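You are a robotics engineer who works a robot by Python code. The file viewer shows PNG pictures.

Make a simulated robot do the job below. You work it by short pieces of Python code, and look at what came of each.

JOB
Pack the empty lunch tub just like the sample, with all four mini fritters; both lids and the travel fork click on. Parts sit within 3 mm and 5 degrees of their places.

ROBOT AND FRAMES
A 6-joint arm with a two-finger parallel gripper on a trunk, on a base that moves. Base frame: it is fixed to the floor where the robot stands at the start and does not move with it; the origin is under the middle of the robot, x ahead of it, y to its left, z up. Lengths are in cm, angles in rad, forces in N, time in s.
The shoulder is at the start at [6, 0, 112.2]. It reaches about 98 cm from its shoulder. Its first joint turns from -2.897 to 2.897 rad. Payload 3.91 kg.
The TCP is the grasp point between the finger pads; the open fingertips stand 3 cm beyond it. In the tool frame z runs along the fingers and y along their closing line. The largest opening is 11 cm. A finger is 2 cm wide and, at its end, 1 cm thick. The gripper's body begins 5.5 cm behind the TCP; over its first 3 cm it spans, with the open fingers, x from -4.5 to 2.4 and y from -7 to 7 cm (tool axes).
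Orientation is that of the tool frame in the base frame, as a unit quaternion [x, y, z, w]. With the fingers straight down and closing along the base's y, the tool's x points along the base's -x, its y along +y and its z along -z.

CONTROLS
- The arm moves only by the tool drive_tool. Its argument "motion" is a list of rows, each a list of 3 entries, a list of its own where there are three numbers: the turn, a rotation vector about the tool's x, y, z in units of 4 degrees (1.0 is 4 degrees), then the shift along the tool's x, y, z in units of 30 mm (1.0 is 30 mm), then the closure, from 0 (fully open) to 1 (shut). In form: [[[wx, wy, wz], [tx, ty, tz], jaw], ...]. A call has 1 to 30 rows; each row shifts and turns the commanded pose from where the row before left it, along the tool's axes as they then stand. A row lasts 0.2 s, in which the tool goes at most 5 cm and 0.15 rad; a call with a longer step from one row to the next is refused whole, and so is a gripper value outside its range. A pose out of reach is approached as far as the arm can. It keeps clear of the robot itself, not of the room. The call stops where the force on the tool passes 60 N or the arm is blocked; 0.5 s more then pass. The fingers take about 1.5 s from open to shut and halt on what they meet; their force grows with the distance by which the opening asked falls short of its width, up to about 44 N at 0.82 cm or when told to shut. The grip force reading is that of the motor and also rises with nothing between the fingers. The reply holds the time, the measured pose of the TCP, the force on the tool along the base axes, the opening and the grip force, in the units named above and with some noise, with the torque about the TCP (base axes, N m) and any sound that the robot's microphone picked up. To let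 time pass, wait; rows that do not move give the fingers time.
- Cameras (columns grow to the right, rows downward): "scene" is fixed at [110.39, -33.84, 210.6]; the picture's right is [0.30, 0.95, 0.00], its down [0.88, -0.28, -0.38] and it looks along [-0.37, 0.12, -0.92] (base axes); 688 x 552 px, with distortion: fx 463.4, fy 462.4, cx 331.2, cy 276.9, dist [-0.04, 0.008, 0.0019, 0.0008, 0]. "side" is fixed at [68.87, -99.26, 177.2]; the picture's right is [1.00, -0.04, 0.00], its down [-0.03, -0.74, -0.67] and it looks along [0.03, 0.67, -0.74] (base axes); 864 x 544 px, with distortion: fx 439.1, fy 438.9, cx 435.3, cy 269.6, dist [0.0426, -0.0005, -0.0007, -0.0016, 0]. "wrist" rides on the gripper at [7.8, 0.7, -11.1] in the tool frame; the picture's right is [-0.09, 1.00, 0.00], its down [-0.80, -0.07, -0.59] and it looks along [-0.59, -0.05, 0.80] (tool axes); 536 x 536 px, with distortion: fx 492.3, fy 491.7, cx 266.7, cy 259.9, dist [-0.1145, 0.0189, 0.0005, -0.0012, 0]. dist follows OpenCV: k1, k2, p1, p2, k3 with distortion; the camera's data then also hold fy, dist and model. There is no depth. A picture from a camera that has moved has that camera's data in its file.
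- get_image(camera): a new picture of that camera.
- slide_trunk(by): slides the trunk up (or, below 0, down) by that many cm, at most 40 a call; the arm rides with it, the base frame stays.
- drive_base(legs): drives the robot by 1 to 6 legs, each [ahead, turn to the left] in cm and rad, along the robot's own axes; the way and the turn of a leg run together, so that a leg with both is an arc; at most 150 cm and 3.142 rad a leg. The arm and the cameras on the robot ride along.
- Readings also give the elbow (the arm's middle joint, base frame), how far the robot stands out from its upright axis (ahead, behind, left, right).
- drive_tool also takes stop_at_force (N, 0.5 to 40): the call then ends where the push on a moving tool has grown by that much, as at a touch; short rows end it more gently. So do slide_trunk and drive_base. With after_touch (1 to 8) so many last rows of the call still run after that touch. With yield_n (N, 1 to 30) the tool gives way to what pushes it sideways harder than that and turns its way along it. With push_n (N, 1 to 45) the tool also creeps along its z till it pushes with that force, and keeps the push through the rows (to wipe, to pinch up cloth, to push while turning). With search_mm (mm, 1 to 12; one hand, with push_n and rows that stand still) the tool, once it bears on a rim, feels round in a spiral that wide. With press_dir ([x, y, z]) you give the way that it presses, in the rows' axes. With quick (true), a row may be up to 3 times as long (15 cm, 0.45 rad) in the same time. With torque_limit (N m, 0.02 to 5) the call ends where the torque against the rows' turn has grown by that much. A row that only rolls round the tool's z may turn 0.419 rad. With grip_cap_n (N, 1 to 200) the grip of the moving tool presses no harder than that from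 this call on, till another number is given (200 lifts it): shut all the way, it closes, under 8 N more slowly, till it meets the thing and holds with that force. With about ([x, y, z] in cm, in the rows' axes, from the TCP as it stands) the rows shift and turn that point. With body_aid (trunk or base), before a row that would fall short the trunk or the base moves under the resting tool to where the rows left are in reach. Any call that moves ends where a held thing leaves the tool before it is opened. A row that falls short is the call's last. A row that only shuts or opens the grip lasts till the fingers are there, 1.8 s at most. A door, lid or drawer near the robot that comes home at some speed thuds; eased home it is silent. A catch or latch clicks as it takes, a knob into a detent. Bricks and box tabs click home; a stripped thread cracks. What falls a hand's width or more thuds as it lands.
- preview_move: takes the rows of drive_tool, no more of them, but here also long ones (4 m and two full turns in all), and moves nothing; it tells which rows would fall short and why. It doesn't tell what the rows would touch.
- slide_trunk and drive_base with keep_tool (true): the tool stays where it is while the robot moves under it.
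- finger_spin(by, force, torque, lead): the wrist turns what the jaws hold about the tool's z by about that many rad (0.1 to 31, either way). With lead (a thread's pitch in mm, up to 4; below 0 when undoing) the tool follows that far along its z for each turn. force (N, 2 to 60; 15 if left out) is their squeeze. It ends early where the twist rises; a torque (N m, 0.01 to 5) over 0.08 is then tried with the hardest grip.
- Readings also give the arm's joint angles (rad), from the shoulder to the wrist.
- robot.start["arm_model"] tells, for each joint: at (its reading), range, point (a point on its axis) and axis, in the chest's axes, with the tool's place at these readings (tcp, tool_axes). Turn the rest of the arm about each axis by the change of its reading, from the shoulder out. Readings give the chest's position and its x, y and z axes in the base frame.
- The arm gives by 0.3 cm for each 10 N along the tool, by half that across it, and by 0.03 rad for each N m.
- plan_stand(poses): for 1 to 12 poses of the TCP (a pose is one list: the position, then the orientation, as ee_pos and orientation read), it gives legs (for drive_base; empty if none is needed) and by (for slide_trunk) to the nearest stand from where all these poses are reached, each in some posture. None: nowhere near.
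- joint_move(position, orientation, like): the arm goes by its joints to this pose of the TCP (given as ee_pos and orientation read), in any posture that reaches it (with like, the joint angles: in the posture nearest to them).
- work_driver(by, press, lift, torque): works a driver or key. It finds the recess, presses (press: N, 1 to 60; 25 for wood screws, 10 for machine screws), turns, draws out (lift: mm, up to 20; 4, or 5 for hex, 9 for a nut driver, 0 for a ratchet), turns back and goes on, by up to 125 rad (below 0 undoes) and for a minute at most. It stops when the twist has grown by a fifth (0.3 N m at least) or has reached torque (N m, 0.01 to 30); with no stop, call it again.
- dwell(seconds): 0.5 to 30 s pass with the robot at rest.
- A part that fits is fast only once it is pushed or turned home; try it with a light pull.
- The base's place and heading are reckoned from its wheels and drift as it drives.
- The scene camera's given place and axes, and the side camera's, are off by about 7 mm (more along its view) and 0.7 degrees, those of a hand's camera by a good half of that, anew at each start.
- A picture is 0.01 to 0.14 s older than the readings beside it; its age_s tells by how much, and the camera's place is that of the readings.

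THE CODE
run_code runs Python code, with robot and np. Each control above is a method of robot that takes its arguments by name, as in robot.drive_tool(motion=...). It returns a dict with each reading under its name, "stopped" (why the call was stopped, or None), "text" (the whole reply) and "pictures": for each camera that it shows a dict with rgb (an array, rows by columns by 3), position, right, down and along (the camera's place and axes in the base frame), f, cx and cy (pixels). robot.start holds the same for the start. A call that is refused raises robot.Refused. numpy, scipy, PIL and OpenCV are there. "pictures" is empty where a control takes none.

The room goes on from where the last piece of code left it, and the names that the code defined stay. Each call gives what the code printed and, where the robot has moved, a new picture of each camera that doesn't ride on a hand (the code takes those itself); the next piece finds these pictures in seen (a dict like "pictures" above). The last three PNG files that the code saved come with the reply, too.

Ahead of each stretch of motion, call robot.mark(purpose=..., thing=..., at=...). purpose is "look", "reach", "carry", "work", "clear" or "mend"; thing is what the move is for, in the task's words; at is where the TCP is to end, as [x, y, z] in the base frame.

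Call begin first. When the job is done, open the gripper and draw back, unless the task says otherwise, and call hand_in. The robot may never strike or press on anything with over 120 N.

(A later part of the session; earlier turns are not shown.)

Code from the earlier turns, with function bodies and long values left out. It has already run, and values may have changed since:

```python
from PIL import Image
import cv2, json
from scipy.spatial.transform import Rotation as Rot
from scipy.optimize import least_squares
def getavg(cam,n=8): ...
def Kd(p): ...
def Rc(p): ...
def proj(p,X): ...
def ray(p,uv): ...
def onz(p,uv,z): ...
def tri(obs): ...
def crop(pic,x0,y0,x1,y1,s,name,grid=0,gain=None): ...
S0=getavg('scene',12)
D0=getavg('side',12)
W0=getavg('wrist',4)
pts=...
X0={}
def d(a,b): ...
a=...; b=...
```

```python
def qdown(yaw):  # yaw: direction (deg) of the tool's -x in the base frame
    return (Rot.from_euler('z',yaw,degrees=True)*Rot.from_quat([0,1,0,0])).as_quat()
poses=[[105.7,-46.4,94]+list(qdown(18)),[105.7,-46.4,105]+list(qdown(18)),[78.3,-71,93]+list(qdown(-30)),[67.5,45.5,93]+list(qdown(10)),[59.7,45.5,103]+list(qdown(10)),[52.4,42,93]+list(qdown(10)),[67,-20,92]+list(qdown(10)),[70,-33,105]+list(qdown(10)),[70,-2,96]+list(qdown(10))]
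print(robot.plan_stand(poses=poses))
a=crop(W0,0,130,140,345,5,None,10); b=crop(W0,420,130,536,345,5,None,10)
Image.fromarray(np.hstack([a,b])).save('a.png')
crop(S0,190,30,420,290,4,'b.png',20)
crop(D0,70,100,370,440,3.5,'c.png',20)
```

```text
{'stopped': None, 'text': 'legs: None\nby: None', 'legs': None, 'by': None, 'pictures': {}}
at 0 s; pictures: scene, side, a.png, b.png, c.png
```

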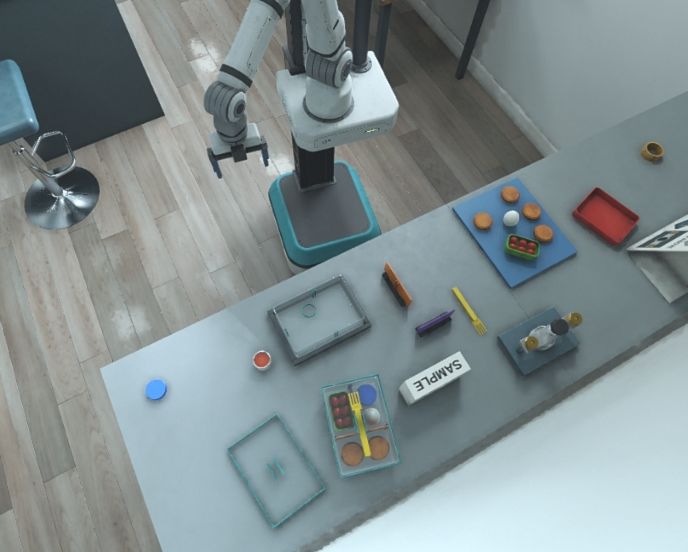

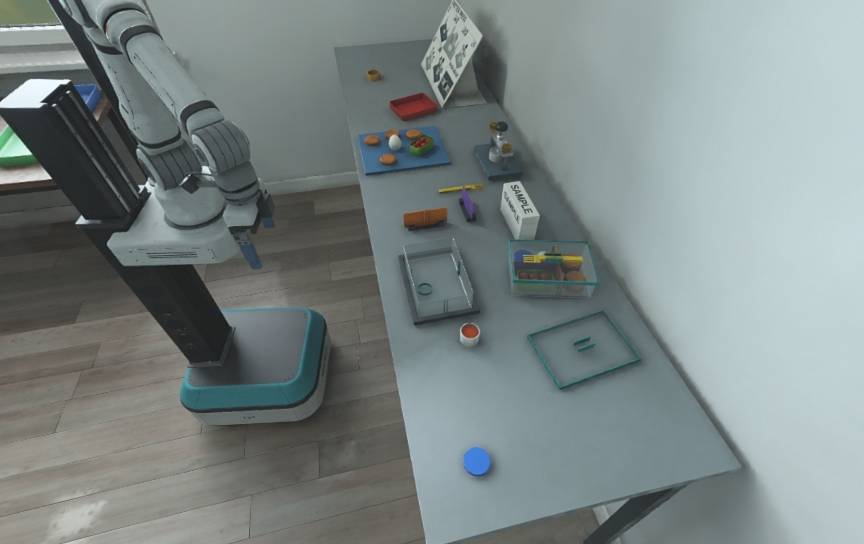

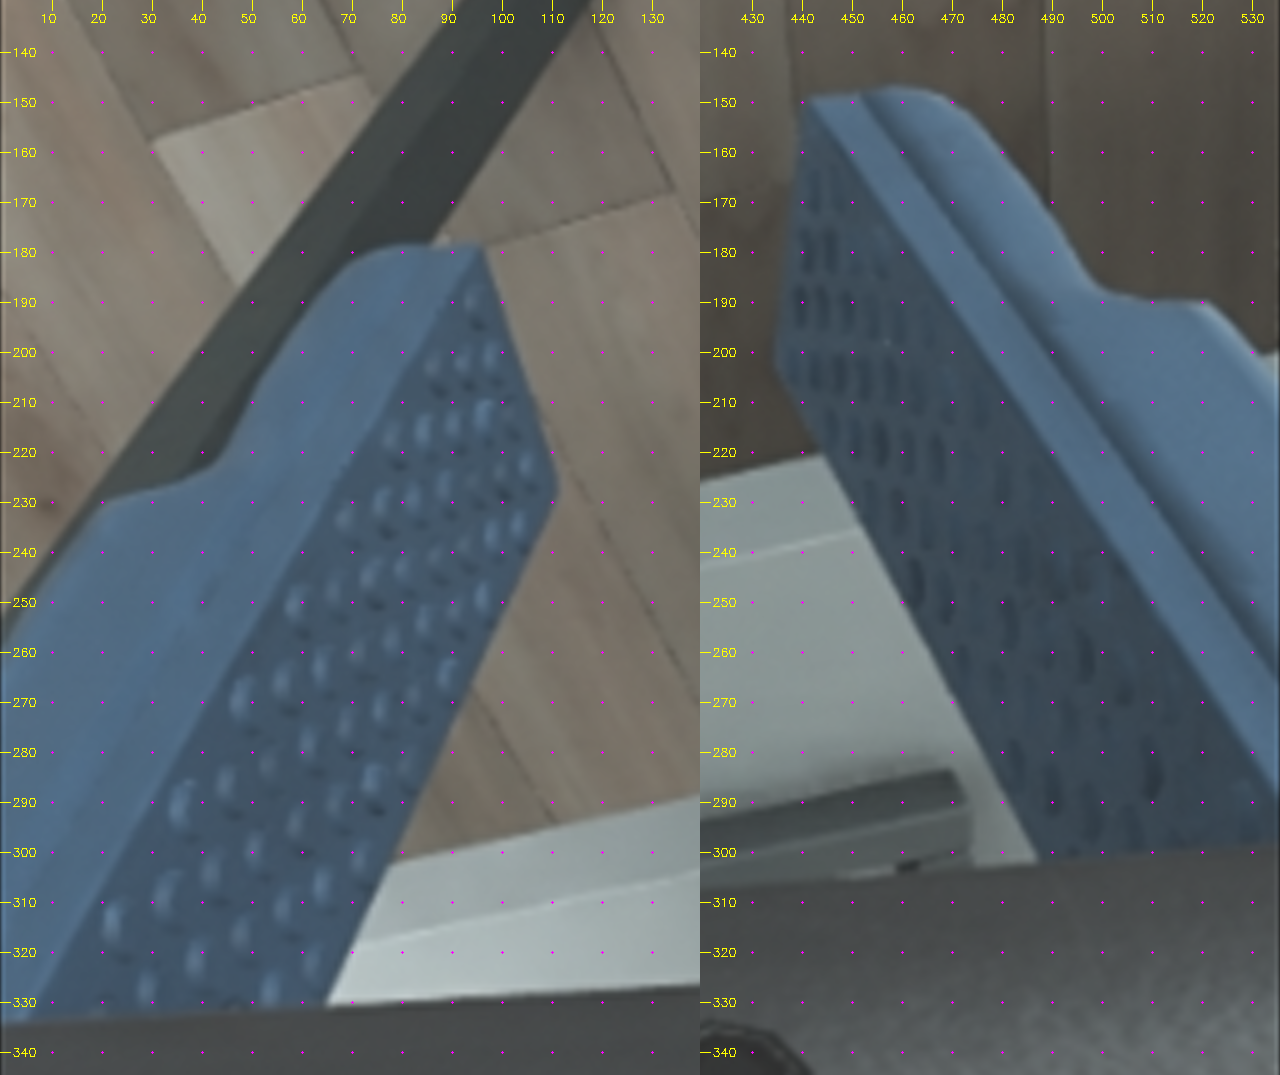

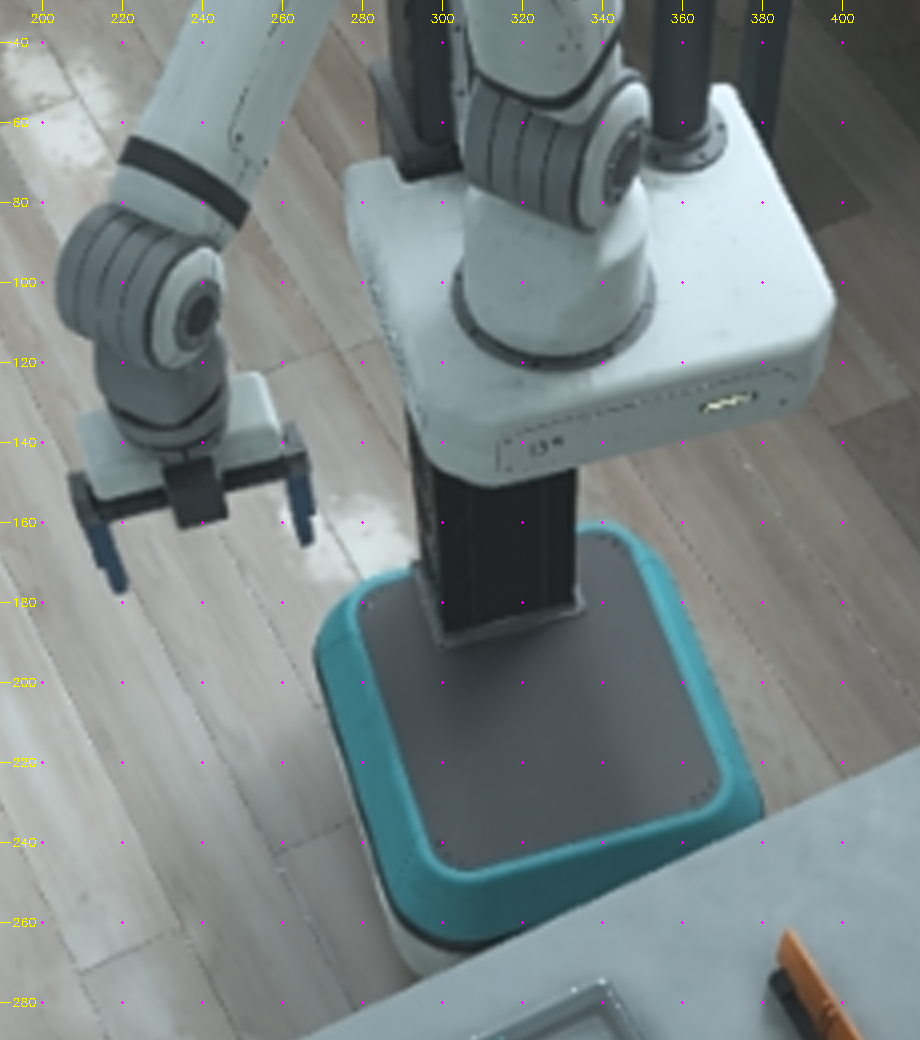

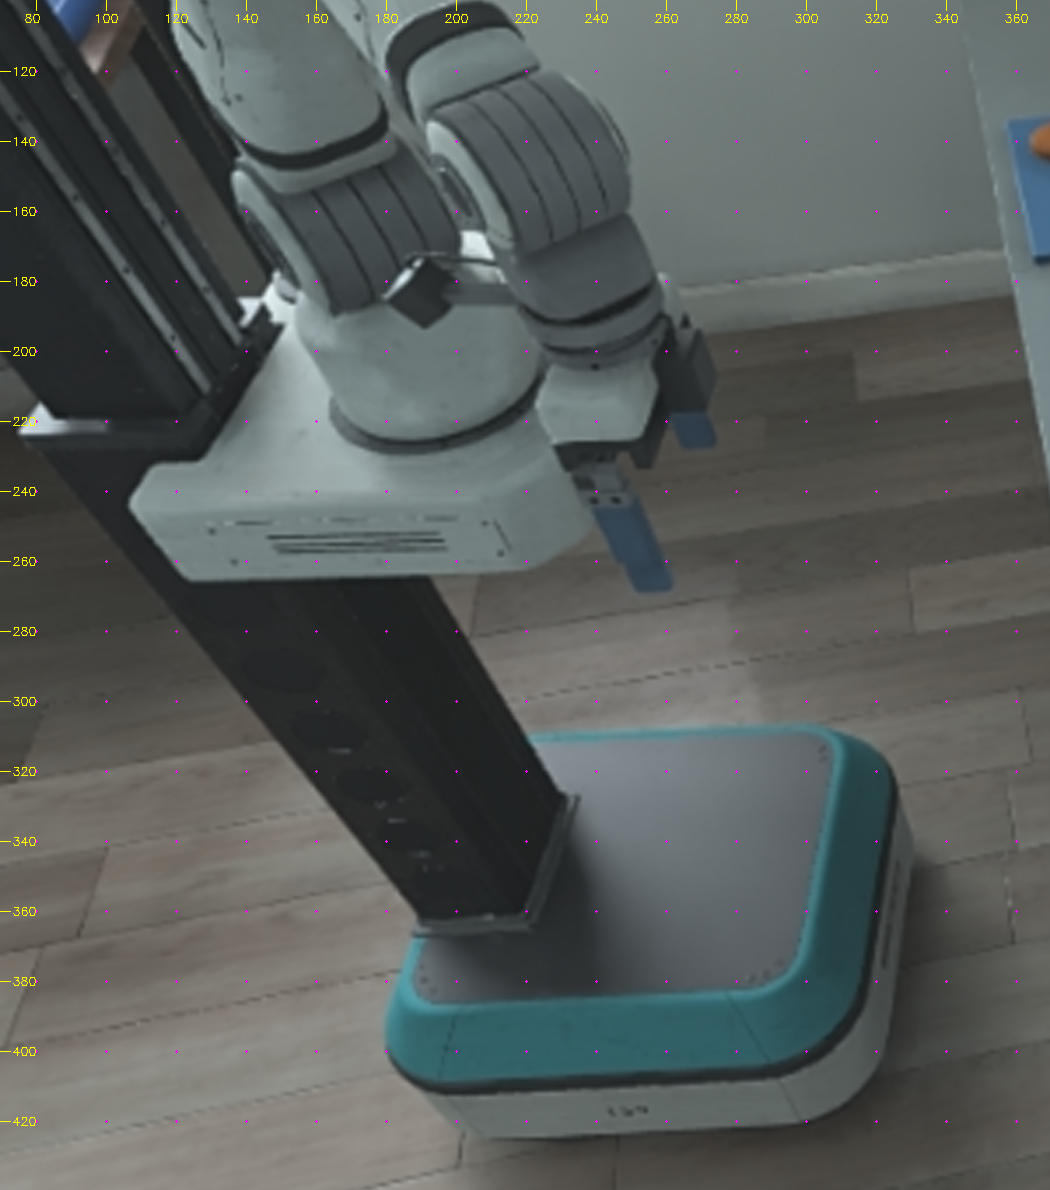

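```python
Rt=Rot.from_quat(robot.start['orientation']).as_matrix(); pt=np.array(robot.start['ee_pos'])
Ws=[robot.get_image(camera='wrist')['pictures']['wrist'] for i in range(6)]
for w in Ws: print(w['position'],w['right'],w['along'])
WT=dict(W0); WT['position']=Rt.T@(np.array(W0['position'])-pt)
for k in('right','down','along'): WT[k]=Rt.T@np.array(W0[k])
print({k:WT[k] for k in('position','right','down','along')})
print(proj(WT,[[1,-5.5,3],[-1,-5.5,3],[1,5.5,3],[-1,5.5,3]]).round(1))
def onplane(p,uv,n,c):
    D=ray(p,uv); o=np.array(p['position'],float); n=np.array(n,float); t=(c-o@n)/(D@n); return o+D*t[:,None]
print('left',onplane(WT,[(96.3,178.3),(70,182),(43,222),(21,230),(0,259),(7,333)],[1,0,0],1).round(2))
print('right',onplane(WT,[(440.5,149),(470,150),(499,187),(521,190),(532,201),(535,289)],[1,0,0],1).round(2))
print('far',onplane(WT,[(111.5,228),(434.5,204.5)],[1,0,0],-1).round(2))
print('chest top scene',onz(S0,[(297,130),(393,112),(398,102),(373,52),(277,72)],96.2).round(1))
print('chest top side',onz(D0,[(108,243),(205,241)],96.2).round(1))
print('chest bottom',onplane(D0,[(123,265),(215,262)],[0,1,0],-12).round(1))
print('table edge',onz(S0,[(100,368),(240,300.5),(322,262.5),(445,203.5),(688,91)],89).round(1), onz(D0,[(334,47),(426,543),(741,467)],89).round(1))
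print('base',onz(D0,[(325,325),(315,395),(182,400)],18).round(1))
print('legs',onz(W0,[(110,120),(178,268)],0).round(1))
```

```text
[ 27.89 -31.46 126.73] [ 8.820e-02  9.961e-01 -2.000e-04] [ 0.593  -0.0526 -0.8035]
[ 27.89 -31.46 126.73] [ 8.820e-02  9.961e-01 -2.000e-04] [ 0.593  -0.0526 -0.8035]
[ 27.89 -31.46 126.73] [ 8.820e-02  9.961e-01 -2.000e-04] [ 0.593  -0.0526 -0.8035]
[ 27.89 -31.46 126.73] [ 8.820e-02  9.961e-01 -2.000e-04] [ 0.593  -0.0526 -0.8035]
[ 27.89 -31.46 126.73] [ 8.820e-02  9.961e-01 -2.000e-04] [ 0.593  -0.0526 -0.8035]
[ 27.89 -31.46 126.73] [ 8.820e-02  9.961e-01 -2.000e-04] [ 0.593  -0.0526 -0.8035]
{'position': array([  7.9 ,   0.81, -11.02]), 'right': array([-8.820e-02,  9.961e-01,  2.000e-04]), 'down': array([-0.8004, -0.0707, -0.5953]), 'along': array([-0.593 , -0.0526,  0.8035])}
[[ 91.5 186.7]
 [108.1 237.6]
 [435.4 159.3]
 [429.2 213.7]]
left [[ 1.   -5.51  3.59]
 [ 1.   -6.41  3.5 ]
 [ 1.   -6.39  0.99]
 [ 1.   -6.95  0.64]
 [ 1.   -6.96 -0.78]
 [ 1.   -5.46 -3.66]]
right [[ 1.    5.88  3.73]
 [ 1.    6.79  3.51]
 [ 1.    6.76  1.  ]
 [ 1.    7.3   0.76]
 [ 1.    7.35  0.14]
 [ 1.    5.86 -3.37]]
far [[-1.   -5.54  3.62]
 [-1.    5.84  3.57]]
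chest top scene [[ 14.5 -14.6  96.2]
 [ 16.7  16.3  96.2]
 [ 13.3  19.3  96.2]
 [-10.1  19.2  96.2]
 [-11.  -14.3  96.2]]
chest top side [[-10.9 -14.   96.2]
 [ 12.9 -14.2  96.2]]
chest bottom [[-13.4 -12.   85.8]
 [ 11.  -12.   85.9]]
table edge [[ 68.5 -85.   89. ]
 [ 61.2 -44.9  89. ]
 [ 57.  -19.7  89. ]
 [ 49.3  22.   89. ]
 [ 31.9 123.1  89. ]] [[ 30.  125.7  89. ]
 [ 68.  -83.1  89. ]
 [127.9 -72.9  89. ]]
base [[ 25.7  13.   18. ]
 [ 26.  -19.6  18. ]
 [-23.6 -18.9  18. ]]
legs [[ 70.9 -77.6  -0. ]
 [122.1 -68.8   0. ]]
at 0 s; pictures: none, as the robot has not moved
```

```python
def Rdown(yaw): return Rot.from_euler('z',yaw,degrees=True)*Rot.from_quat([0,1,0,0])
def row(p0,R0,p1,R1,jaw):
    w=(R0.inv()*R1).as_rotvec()/np.radians(4); t=R0.inv().apply(np.array(p1,float)-p0)/3
    return [[float(x) for x in w],[float(x) for x in t],float(jaw)]
p0=np.array(robot.start['ee_pos']);R0=Rdown(0)
for r in (28,29,30,31,72,74,75,76,77):
  for z in (92,104):
    a=np.radians(-10 if r<50 else -30)
    p=np.array([6+r*np.cos(a),r*np.sin(a),z])
    print(r,z,robot.preview_move(motion=[row(p0,R0,p,R0,0)])['text'].replace('\n',' | ')[:260])
```

```text
28 92 would fall short: row 1 (row 1: joint 3 at its end (1 is at the shoulder); short by 4.6 cm and 0.0 rad; the last pose is in reach with the trunk moved by -10.0 cm; with body_aid the robot looks for a place from which the rows are in reach)
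28 104 every row is in reach
29 92 would fall short: row 1 (row 1: joint 3 at its end (1 is at the shoulder); short by 1.2 cm and 0.0 rad; the last pose is in reach with the trunk moved by -5.0 cm; with body_aid the robot looks for a place from which the rows are in reach)
29 104 every row is in reach
30 92 every row is in reach
30 104 every row is in reach
31 92 every row is in reach
31 104 every row is in reach
72 92 every row is in reach
72 104 every row is in reach
74 92 every row is in reach
74 104 every row is in reach
75 92 every row is in reach
75 104 every row is in reach
76 92 every row is in reach
76 104 every row is in reach
77 92 every row is in reach
77 104 would fall short: row 1 (row 1: the arm is stretched; short by 0.6 cm and 0.0 rad; the last pose is in reach with the trunk moved by 5.0 cm; with body_aid the robot looks for a place from which the rows are in reach)
at 0 s; pictures: scene, side
```

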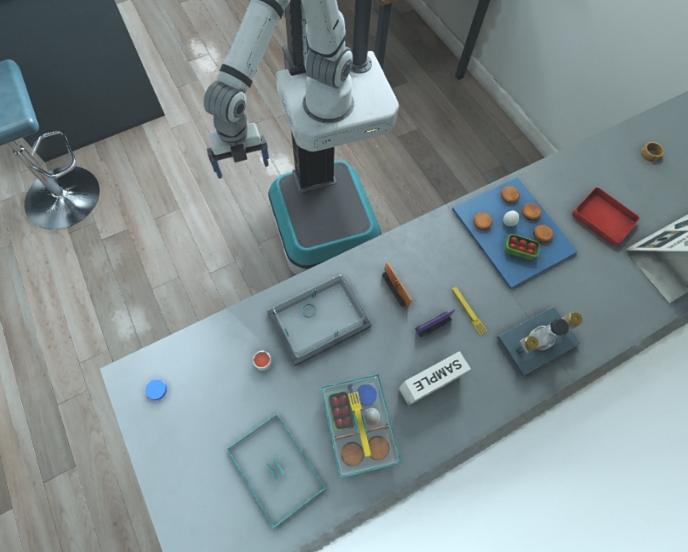

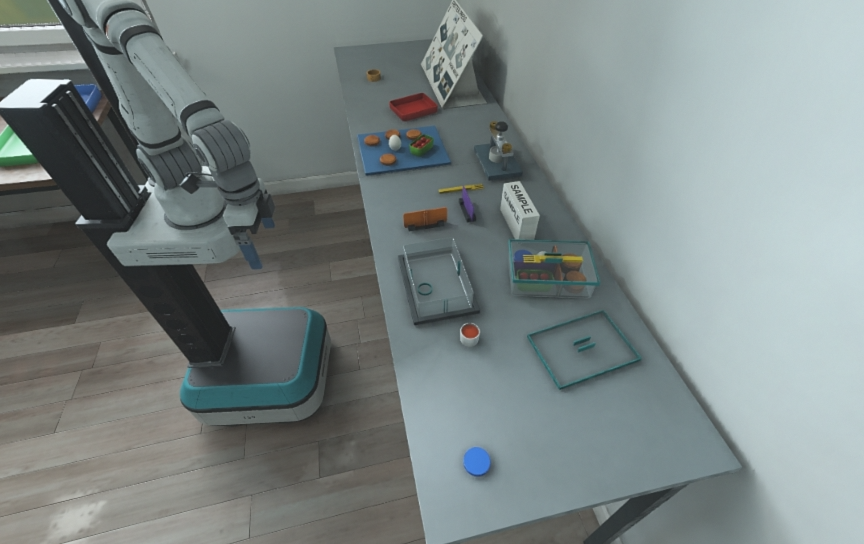

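```python
phi=2*np.arctan2(22,30); Rr=30/(2*np.sin(phi))
robot.mark(purpose='reach',thing='small lid of the sauce cup',at=[65.8,-54.3,115.7])
r=robot.drive_base(legs=[[float(Rr*phi),float(-phi)],[float(Rr*phi),float(phi)]])
print(r['text'])
last=r
W1=getavg('wrist',8); print(W1['position'],W1['right'],W1['along'])
crop(W1,0,0,536,340,2.2,'a.png',20)
```

```text
clock: 7.1
ee_pos: [65.54, -56.28, 115.61]
orientation: [0.003, 1.0, 0.0, -0.001]
ft_force: [0.4, 0.5, -0.1]
torque: [0.01, -0.02, 0.0]
opening: 11.0
grasp_force: 0.1
joint angles: [0.826, 0.155, 0.0, 1.934, -0.002, 1.052, -0.824]
elbow: [42.92, -31.18, 151.22]
trunk travel left (down, up): [-54.7, 6.3]
robot x, y, heading: [30.23, -24.22, -0.007]
stands out: [41.5, 26.0, 26.3, 39.3]
chest position: [29.96, -23.8, 112.24]
chest axes: [[1.0, -0.0057, 0.0], [0.0057, 1.0, -0.0003], [0.0, 0.0003, 1.0]]
[ 57.69 -55.51 126.71] [9.390e-02 9.955e-01 5.000e-04] [ 0.5917 -0.0555 -0.8043]
at 7 s; pictures: scene, side, a.png
```

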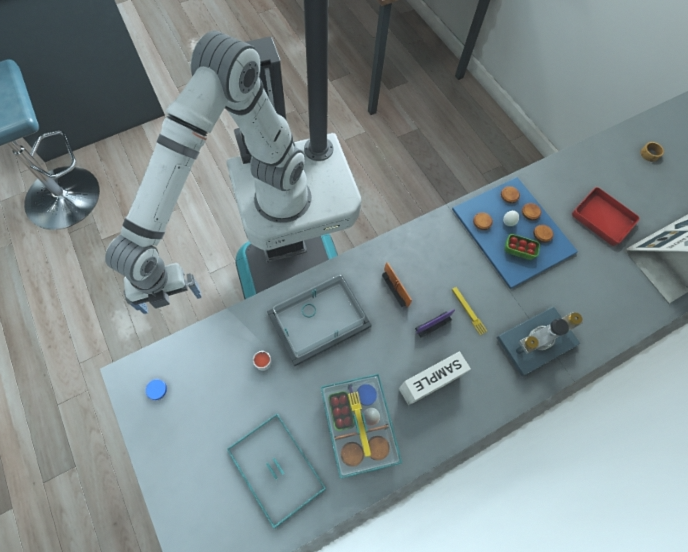

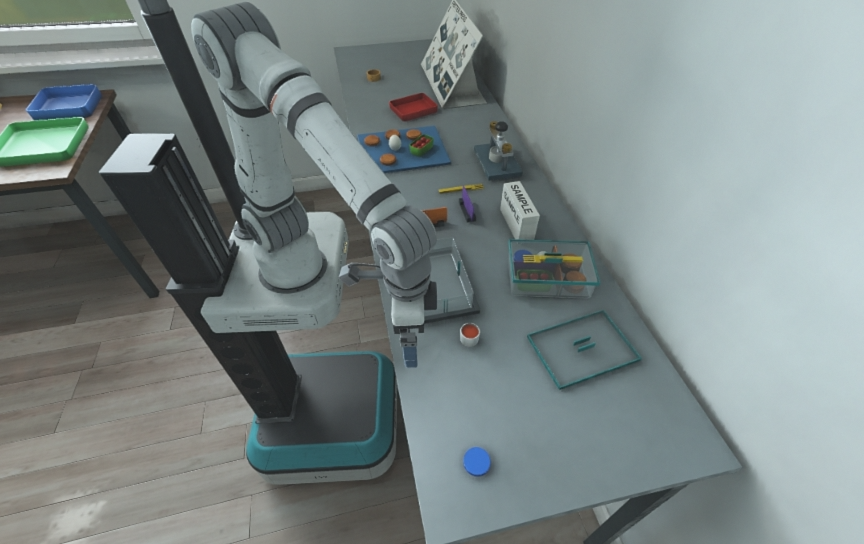

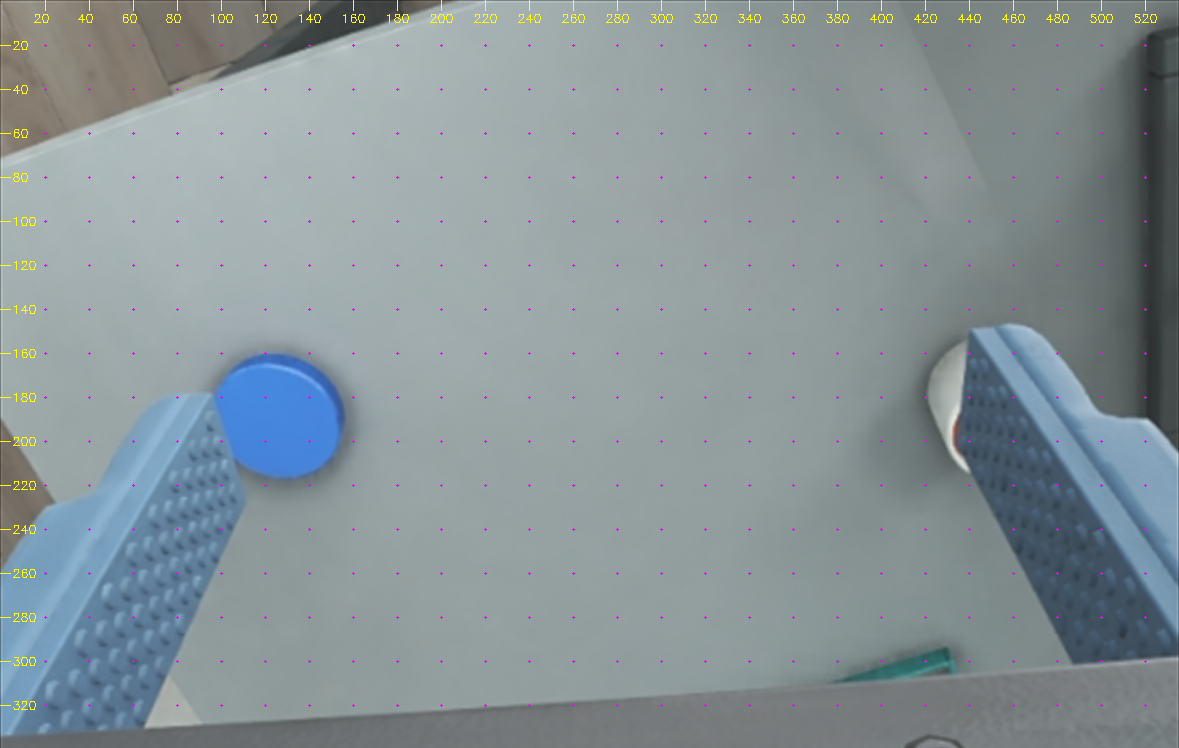

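```python
from scipy.ndimage import map_coordinates, gaussian_filter1d
CT=np.array([7.83,0.70,-11.1])
rr=np.array([-0.0882,0.9961,0.0]); al=np.array([-0.5930,-0.0525,0.8035]); al-=rr*(al@rr)/(rr@rr); rr/=np.linalg.norm(rr); al/=np.linalg.norm(al)
RCT=np.array([rr,np.cross(al,rr),al])   # rows: cam axes in the tool frame
def toolpose(p):
    R=Rc(p).T@RCT; return np.array(p['position'])-R@CT, Rot.from_matrix(R)
def camtool(c):
    M=Rot.from_rotvec(c[3:6]).as_matrix()@RCT
    q={k:W0[k] for k in('f','fy','cx','cy','dist')}; q.update(position=CT+RCT.T@c[:3],right=M[0],down=M[1],along=M[2]); return q
def wcal(p,c=None):
    c=CAL if c is None else c
    t,R=toolpose(p); q=camtool(c); o=dict(p)
    o['position']=t+R.apply(q['position'])
    for k in('right','down','along'): o[k]=R.apply(q[k])
    return o
def edges(img,uv,nrm,half=4,sig=0.6,fn=None,wid=1):
    # sub-pixel strongest edge along normals
    s=np.arange(-half,half+.01,0.25); out=[];st=[]
    img=np.asarray(img,float)
    for (u,v),n in zip(uv,nrm):
        prof=0
        for o in np.arange(-wid,wid+.1,1.0):
            xs=u+s*n[0]-o*n[1]; ys=v+s*n[1]+o*n[0]
            prof=prof+np.stack([map_coordinates(img[...,k],[ys,xs],order=1,mode='nearest') for k in range(3)],1)
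        prof=prof/(2*wid+1)
        g=gaussian_filter1d(prof,sig*4,axis=0,order=1,mode='nearest')*4
        m=np.linalg.norm(g,axis=1) if fn is None else g@np.array(fn,float)
        i=int(np.argmax(m[1:-1]))+1
        den=m[i-1]-2*m[i]+m[i+1]; dd=0.5*(m[i-1]-m[i+1])/den if den<0 else 0
        ok=abs(dd)<=1 and 1<i<len(s)-2
        t=s[i]+np.clip(dd,-1,1)*0.25; out.append([u+t*n[0],v+t*n[1]]); st.append(m[i] if ok else 0)
    return np.array(out),np.array(st)
def seg2d(img,a,b,n=12,half=3,fn=None,minst=1.0):
    a=np.array(a,float);b=np.array(b,float);t=(b-a)/np.linalg.norm(b-a);nn=np.array([-t[1],t[0]])
    uv=a+np.linspace(0,1,n)[:,None]*(b-a); e,s=edges(img,uv,[nn]*n,half,fn=fn); return e[s>minst]
def linedist(p,uv,A,B):
    # pixel distance of picture points from the 3D line A-B
    D=ray(p,uv); o=np.array(p['position'],float); n=np.cross(np.array(A,float)-o,np.array(B,float)-o); n/=np.linalg.norm(n); return D@n*p['f']
FE=[]
for W in (W0,W1):
    im=W['rgb']
    FE+= [('near',-1,11,seg2d(im,(92,186),(10,328))),('near',1,11,seg2d(im,(444,154.5),(532,284))),
      ('far',-1,11,seg2d(im,(108,236),(68,323))),('far',1,11,seg2d(im,(446,224.5),(484,296))),
      ('tip',-1,11,seg2d(im,(98,184),(110,223))),('tip',1,11,seg2d(im,(439,160),(435,198))),
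      ('end',-1,11,seg2d(im,(87,178.8),(93,178.3),4)),('end',1,11,seg2d(im,(443,148.8),(450,148.2),4))]
BE=[seg2d(W1['rgb'],(100,328.5),(370,310),20),seg2d(W1['rgb'],(100,434),(440,414),20,half=5)]
def fres(x):
    q=camtool(x[:6]); w=x[6]; R=[]
    for k,s,op,uv in FE:
        if len(uv)==0: continue
        y=s*(op/2+x[7])
        A,B={'near':([w,y,3],[w,y,-3]),'far':([-w,y,3],[-w,y,-3]),'tip':([w,y,3],[-w,y,3]),'end':([w,y,3],[w,y+s,3])}[k]
        R.append(linedist(q,uv,A,B)/0.3/np.sqrt(len(uv)/2))
    return R
def pri(x): return np.r_[x[:2]/0.3,x[2]/0.6,x[3:6]/np.radians(0.35),(x[6]-1)/0.04,x[7]/0.02]
s=least_squares(lambda x:np.r_[np.concatenate(fres(x)),pri(x)],np.r_[np.zeros(6),1,0],loss='soft_l1')
print(s.x[:3].round(3),np.degrees(s.x[3:6]).round(3),s.x[6:].round(3)); 
cov=np.linalg.inv(s.jac.T@s.jac); print(np.sqrt(np.diag(cov)).round(4))
print([round(float(np.mean(r)),2) for r in fres(s.x)])
CAL=s.x[:6].copy(); XC=s.x.copy()
print(camtool(CAL)['position'])
print(toolpose(W0)[0],toolpose(W1)[0])
print(tri([(wcal(W1),np.array([126,190.5])),(S0,np.array(pts['blue'][0])),(D0,np.array(pts['blue'][1]))]))
print(onz(wcal(W1),[126,190.5],90))
S1=getavg('scene',8); D1=getavg('side',8)
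a=crop(S1,115,255,215,325,6,None,10); b=crop(D1,360,310,460,380,6,None,10)
Image.fromarray(np.hstack([a,b])).save('a.png')
t,R=toolpose(W1)
for P_ in (S1,D1): print(proj(P_,t+R.apply([[1,-6.4,3],[-1,-6.4,3],[-1,-5.5,3],[-1,5.5,3],[-1,6.4,3]])).round(1))
```

```text
[-0.075  0.202  0.053] [ 0.093 -0.055 -0.196] [0.962 0.001]
[0.0215 0.0253 0.0584 0.0015 0.0013 0.0005 0.0052 0.0199]
[-0.81, -0.56, 0.28, 0.29, 0.01, -0.22, 0.21, 0.01, -0.22, -0.29, 0.28, 0.31, -0.24, 0.45, -0.11, -0.04]
[  7.64354502   0.60820497 -11.17726728]
[ 35.71974369 -32.16174645 115.62992948] [ 65.50282675 -56.24868331 115.60041022]
(array([ 77.94624261, -70.56666165,  88.66349398]), [10.180871617440884, 4.995677862022914, 3.380837561757453])
[[ 76.54292486 -69.2914632   90.        ]]
[[148.3 300.5]
 [149.6 308.5]
 [153.6 307.4]
 [201.6 293.8]
 [205.5 292.7]]
[[398.8 366.9]
 [410.9 366.5]
 [410.9 361.6]
 [410.9 308.4]
 [410.9 304.5]]
at 7 s; pictures: a.png
```

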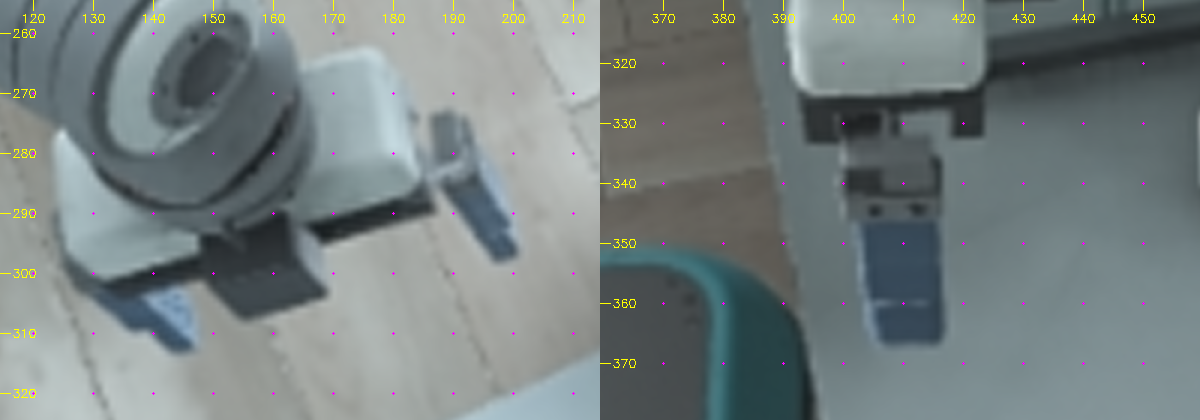

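```python
def adj(p,c):
    M=Rot.from_rotvec(c[3:6]).as_matrix()@Rc(p); o=dict(p); o.update(position=np.array(p['position'])+Rc(p).T@c[:3],right=M[0],down=M[1],along=M[2]); return o
keys=[k for k in pts if k not in('egg','bask')]
def bres(x):
    a=adj(S0,x[:6]);b=adj(D0,x[6:12]);R=[];XX={}
    for k in keys:
        X,e=tri([(a,np.array(pts[k][0])),(b,np.array(pts[k][1]))]);XX[k]=X
        R+=list((proj(a,X)[0]-pts[k][0])/0.4)+list((proj(b,X)[0]-pts[k][1])/0.4)
    for g in (['lid_a','lid_b','lid_c','lid_d'],['smp_a','smp_b','smp_c','smp_d'],['tub_a','tub_b','tub_c','tub_d'],['bd_a','bd_b','bd_c','bd_d'],['f1','f2','f3','f4'],['or_a','or_b','pu_a','pu_b']):
        z=np.array([XX[k][2] for k in g]);R+=list((z-z.mean())/0.15)
    R.append((np.mean([XX['smp_'+k][2] for k in 'abcd'])-np.mean([XX['tub_'+k][2] for k in 'abcd'])-0.2)/0.15)
    R.append((XX['blue'][2]-XX['fork_end'][2])/0.25)
    # fingertips at the start
    t,Rr=toolpose(W0)
    R+=list((proj(a,t+Rr.apply([-1,-5.9,3]))[0]-[219.3,177.8])/1.0)+list((proj(a,t+Rr.apply([-1,5.9,3]))[0]-[266,166])/1.0)
    R+=list((proj(b,t+Rr.apply([0,-6.3,3]))[0]-[256.5,268.5])/1.0)+list((proj(b,t+Rr.apply([0,5.5,3]))[0]-[269.5,227.3])/1.0)
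    for c in (x[:6],x[6:12]): R+=list(c[:2]/0.5)+[c[2]/0.9]+list(c[3:]/np.radians(0.5))
    bres.X=XX
    return np.array(R)
s=least_squares(bres,np.zeros(12)); FX=s.x; print(FX.round(3), np.sqrt(np.mean(s.fun**2)))
Sa=adj(S0,FX[:6]);Da=adj(D0,FX[6:]); X1=dict(bres.X)
for k in X1: print(k,X1[k].round(2))
def frame_of(a,b,c,d):
    ctr=(a+b+c+d)/4; v=(b-a)+(c-d); u=(d-a)+(c-b)
    ang=(np.arctan2(v[1],v[0])*2+ (np.arctan2(u[1],u[0])+np.pi/2))/3
    return ctr,ang
sc,sang=frame_of(*[X1['smp_'+k] for k in 'abcd']); print(sc,np.degrees(sang))
def rect_view(p,ctr,ang,z,hu=8,hv=11.5,s=45,name=None,grid=True):
    # top view: u to the right, v upward
    v=np.array([np.cos(ang),np.sin(ang),0]);u=np.array([np.sin(ang),-np.cos(ang),0])
    U,V=np.meshgrid(np.arange(-hu,hu,1/s),np.arange(hv,-hv,-1/s))
    X=np.array([ctr[0],ctr[1],z])+U.reshape(-1,1)*u+V.reshape(-1,1)*v
    Y=(X-p['position'])@Rc(p).T; x=Y[:,0]/Y[:,2]; y=Y[:,1]/Y[:,2]; r2=x*x+y*y; k=p['dist']
    rad=1+k[0]*r2+k[1]*r2*r2; xd=x*rad+2*k[2]*x*y+k[3]*(r2+2*x*x); yd=y*rad+k[2]*(r2+2*y*y)+2*k[3]*x*y
    o=cv2.remap(np.asarray(p['rgb'],np.float32),(xd*p['f']+p['cx']).reshape(U.shape).astype(np.float32),(yd*p['fy']+p['cy']).reshape(U.shape).astype(np.float32),cv2.INTER_CUBIC)
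    o=np.clip(o,0,255).astype(np.uint8).copy()
    if grid:
        for i in range(-int(hu),int(hu)+1):
            cv2.putText(o,str(i),(int((i+hu)*s)-6,12),0,0.4,(255,255,0),1)
            for j in range(-int(hv),int(hv)+1): cv2.circle(o,(int(round((i+hu)*s)),int(round((hv-j)*s))),1,(255,0,255),-1)
        for j in range(-int(hv),int(hv)+1): cv2.putText(o,str(j),(2,int((hv-j)*s)+4),0,0.4,(255,255,0),1)
    if name: Image.fromarray(o).save(name)
    return o
zt=sc[2]
Image.fromarray(np.hstack([rect_view(Sa,sc,sang,zt-1.8),rect_view(Da,sc,sang,zt-1.8)])).save('a.png')
Image.fromarray(np.hstack([rect_view(Sa,sc,sang,zt-3.5),rect_view(Da,sc,sang,zt-3.5)])).save('b.png')
Image.fromarray(np.hstack([rect_view(Sa,sc,sang,zt+0.3),rect_view(Da,sc,sang,zt+0.3)])).save('c.png')
```

```text
[ 0.515 -0.1    0.482 -0.008 -0.011  0.002 -0.266  0.091 -0.062 -0.008
  0.001 -0.004] 0.45358780452653646
lid_a [ 93.23 -40.97  88.55]
lid_b [113.3  -34.55  88.37]
lid_c [117.65 -48.34  88.59]
lid_d [ 97.58 -54.73  88.32]
clip1a [103.14 -44.3   90.09]
clip1b [107.29 -43.05  90.03]
clip2a [103.69 -46.15  90.35]
clip2b [107.81 -44.89  90.3 ]
smp_a [ 92.3  -14.03  94.43]
smp_b [113.33 -15.87  94.44]
smp_c [112.05 -30.3   94.44]
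smp_d [ 91.01 -28.36  94.45]
blue [ 77.7  -69.33  88.69]
cup [ 79.06 -40.95  91.27]
ring [ 68.91 -25.27  88.45]
tub_a [ 63.5  -14.37  94.03]
tub_b [ 77.15 -12.14  94.26]
tub_c [ 80.71 -31.92  94.17]
tub_d [ 67.3  -34.51  94.34]
fr_c [ 82.44 -33.31  89.  ]
fr_d [ 65.92 -36.41  89.19]
or_a [63.65 -0.83 93.78]
or_b [76.25  1.48 93.83]
pu_a [84.04  0.39 94.1 ]
pu_b [82.05 11.66 93.62]
fork_end [74.71 16.04 88.71]
fork_tip [89.47 18.79 87.77]
f1 [57.92 32.24 90.58]
f2 [51.81 44.57 90.6 ]
f3 [59.22 48.03 90.73]
f4 [67.05 48.01 90.63]
bd_a [50.39 26.04 89.09]
bd_b [79.63 31.52 89.04]
bd_c [75.22 55.78 89.01]
bd_d [46.   50.56 89.17]
[102.17357829 -22.13888156  94.44030515] -5.12456651696262
at 7 s; pictures: a.png, b.png, c.png
```

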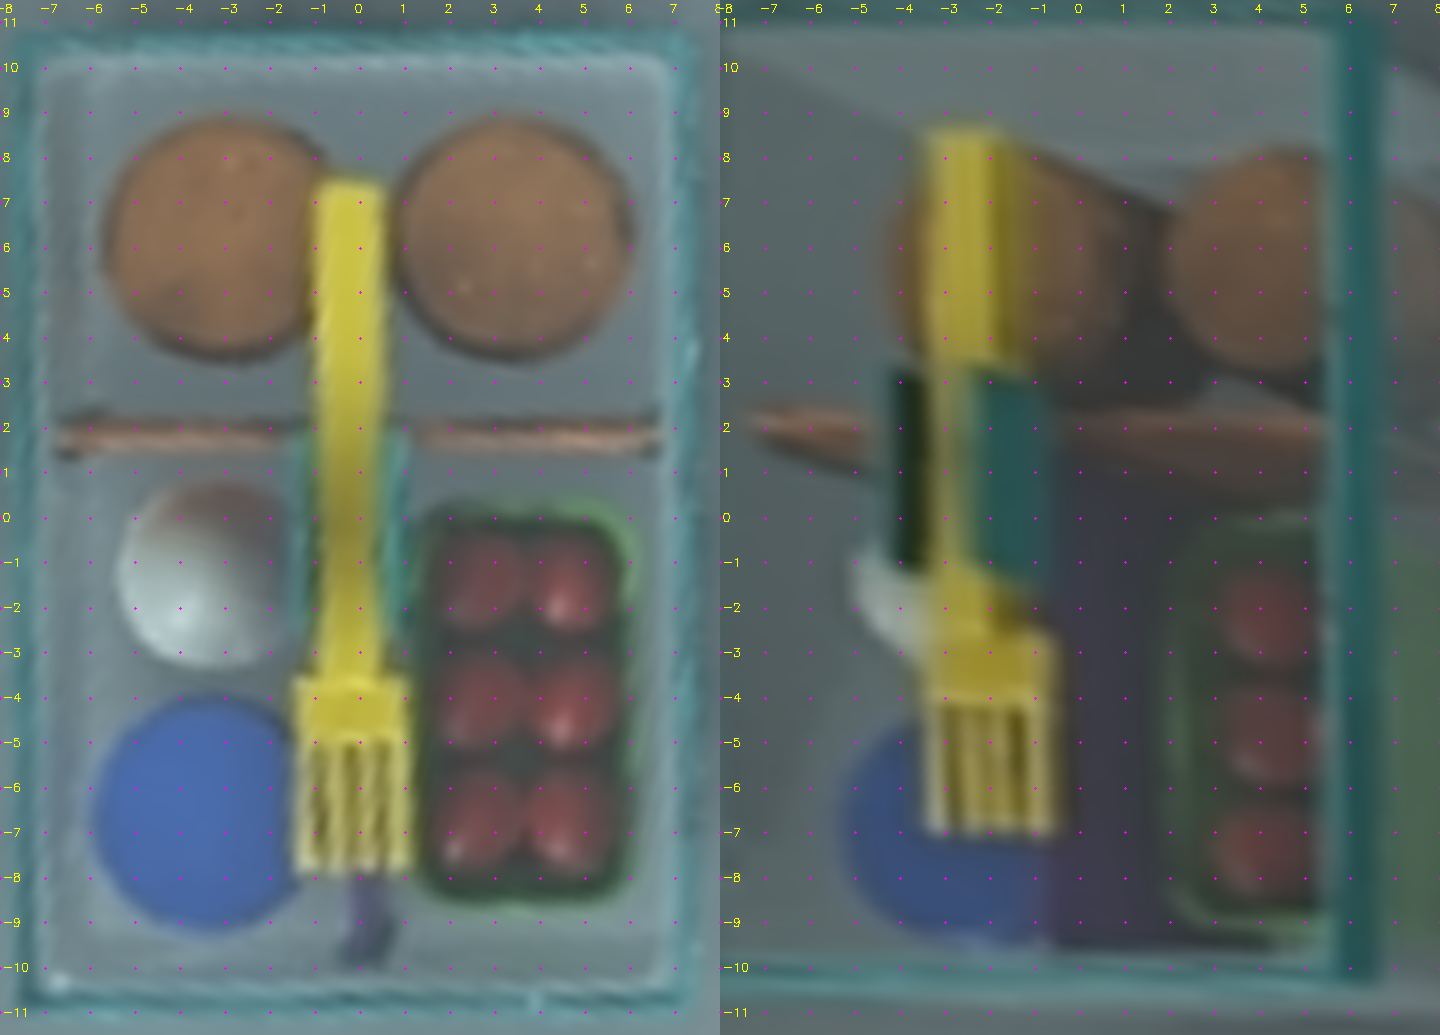

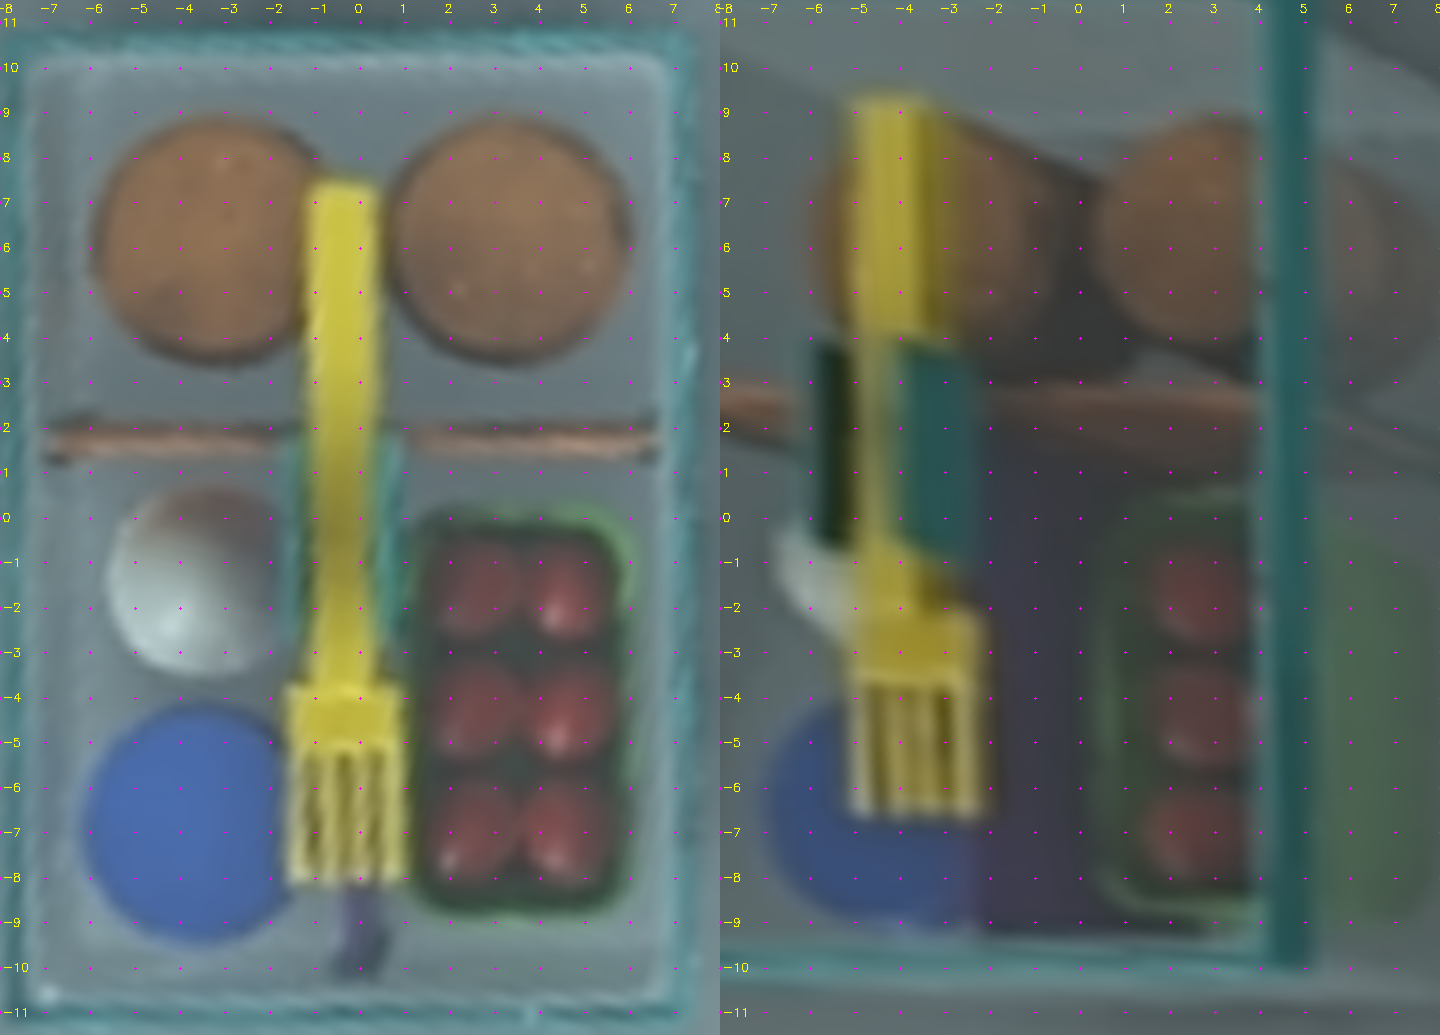

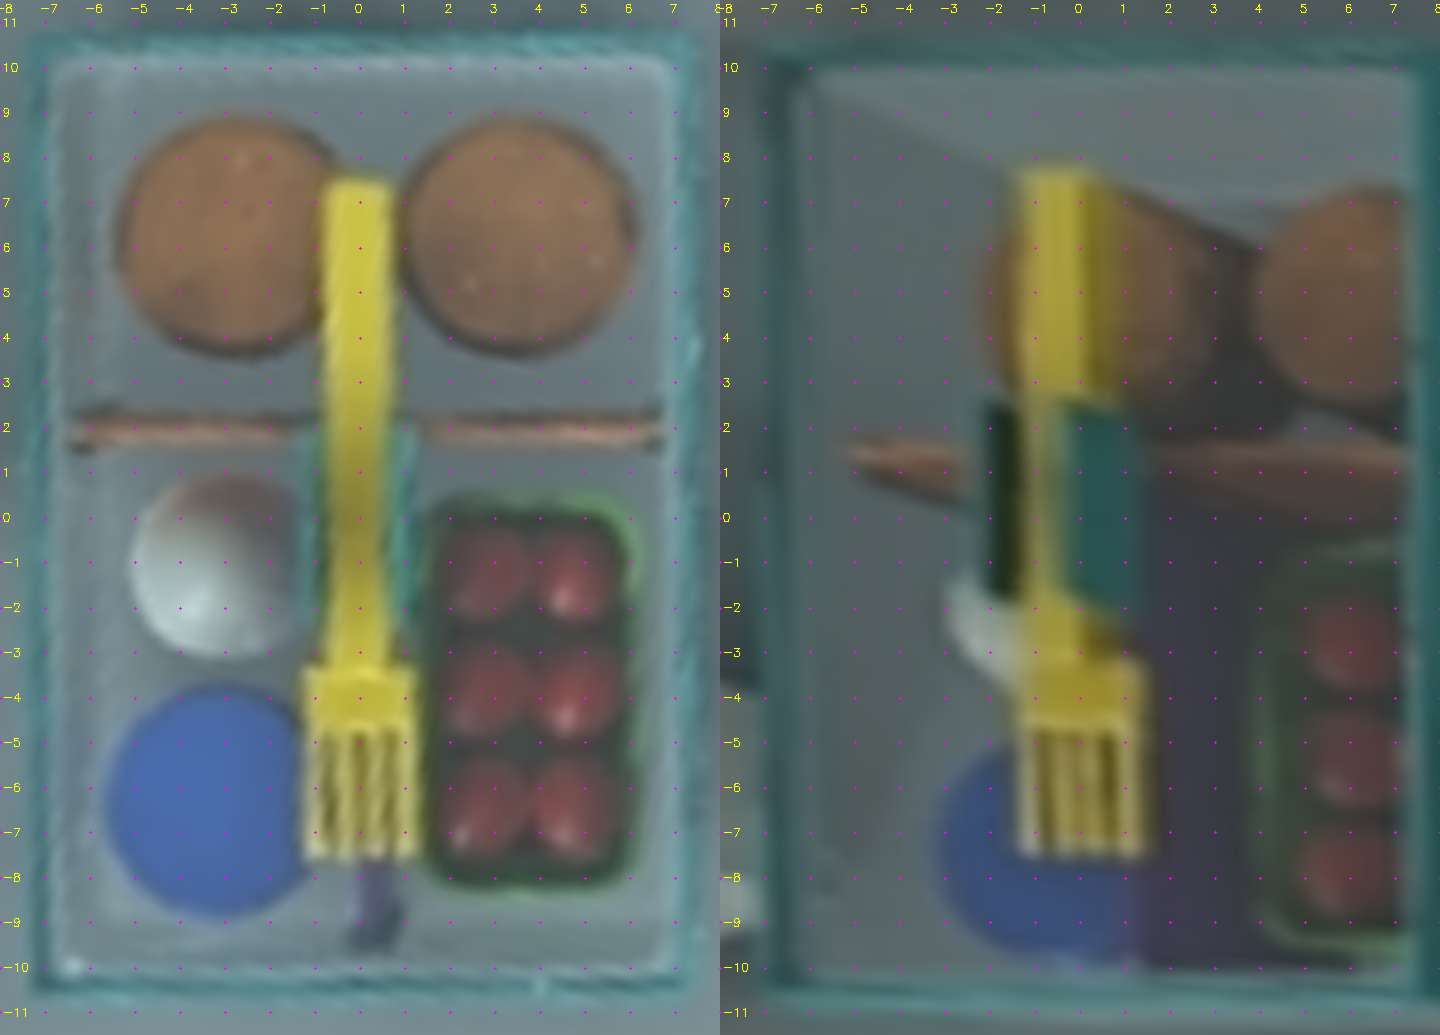

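```python
from scipy.spatial.transform import Slerp
LOG=[]
def now():
    return toolpose(robot.get_image(camera='wrist')['pictures']['wrist'])
def yawof(R):
    x=-R.as_matrix()[:,0]; return np.degrees(np.arctan2(x[1],x[0]))
JAW=[0.0]
def jaw_of(op): return float(np.clip(1-op/11.0,0,1))
def plan(wps,v=4.5,w=0.14,blend=3.0,ramp=2.0,start=None):
    # wps: (pos, Rot or None, opening or None)
    p,R=start if start else now(); K=[(np.array(p,float),R,JAW[0])]
    for q in wps: K.append((np.array(q[0],float),q[1] if q[1] is not None else K[-1][1],jaw_of(q[2]) if len(q)>2 and q[2] is not None else K[-1][2]))
    c=[max(np.linalg.norm(b[0]-a[0])/v,(a[1].inv()*b[1]).magnitude()/w,abs(b[2]-a[2])/0.13 if b[2]<1 and a[2]<1 else 0,1e-3) for a,b in zip(K,K[1:])]
    T=np.r_[0,np.cumsum(c)]; sl=Slerp(T,Rot.concatenate([k[1] for k in K])); PP=np.array([k[0] for k in K])
    def lin(t): return np.array([np.interp(t,T,PP[:,i]) for i in range(3)])
    def pos(t):
        for i in range(1,len(K)-1):
            la=np.linalg.norm(PP[i]-PP[i-1]);lb=np.linalg.norm(PP[i+1]-PP[i])
            if min(la,lb)<1e-3 or blend<=0: continue
            ta=min(blend/la,0.5)*c[i-1];tb=min(blend/lb,0.5)*c[i]
            if T[i]-ta<t<T[i]+tb:
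                s=(t-T[i]+ta)/(ta+tb); return (1-s)**2*lin(T[i]-ta)+2*s*(1-s)*PP[i]+s*s*lin(T[i]+tb)
        return lin(t)
    n=1
    while True:
        k=np.arange(n); sp=np.minimum(1,np.minimum(k+1,n-k)/(ramp+1))
        if sp.sum()>=T[-1]: break
        n+=1
    ts=np.minimum(np.cumsum(sp)/sp.sum()*T[-1],T[-1]); rows=[]; p0,R0=K[0][0],K[0][1]
    for t in ts:
        p1,R1=pos(t),sl(t); rows.append(row(p0,R0,p1,R1,np.interp(t,T,[k[2] for k in K]))); p0,R0=p1,R1
    return rows,K[-1]
def report(r,tgt=None):
    global last; last=r
    p,R=now(); LOG.append((r['ee_pos'],p,R,r['joint angles']))
    z=R.as_matrix()[:,2]
    print('t',r['clock'],'stop:',r['stopped'],'| p',p.round(2),'yaw %.2f'%yawof(R),'lean',np.degrees(z[:2]).round(2),'| F',r['ft_force'],'T',r['torque'],'open',r['opening'],'grip',r['grasp_force'])
    if tgt is not None: print('   err',(p-tgt[0]).round(2),np.degrees((R*tgt[1].inv()).as_rotvec()).round(2))
    std=('clock','ee_pos','orientation','ft_force','torque','opening','grasp_force','joint angles','elbow','trunk travel','robot x','stands out','chest')
    for l in r['text'].split('\n'):
        if not l.startswith(std): print('   >>',l)
def go(wps,hold=0,v=4.5,w=0.14,blend=3.0,ramp=2.0,start=None,**kw):
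    rows,tgt=plan(wps,v,w,blend,ramp,start)
    rows+=[[[0,0,0],[0,0,0],tgt[2]]]*hold
    for i in range(0,len(rows),30):
        r=robot.drive_tool(motion=rows[i:i+30],**kw); JAW[0]=rows[i:i+30][-1][2]
        if r['stopped']: break
    report(r,tgt); return r
VIEWS={'W0':W0,'W1':W1}
def look(name,n=6,save='a.png'):
    W=getavg('wrist',n); W['open']=last['opening']; VIEWS[name]=W
    if save: crop(W,0,0,536,340,2.4,save,20)
    return W
robot.mark(purpose='reach',thing='small lid of the sauce cup',at=[76.9,-69.6,98])
r=go([([76.9,-69.6,98.5],Rdown(90),7.5)])
W2=look('W2')
```

```text
t 10.3 stop: None | p [ 76.78 -69.62  98.53] yaw 90.06 lean [-0.17 -0.1 ] | F [0.4, -0.4, 0.4] T [0.01, -0.01, -0.02] open 7.49 grip 0.1
   err [-0.12 -0.02  0.03] [-0.1   0.17  0.06]
   >> joints allow a turn about the tool's z of: [5.411, -0.524]
at 10 s; pictures: scene, side, a.png
```

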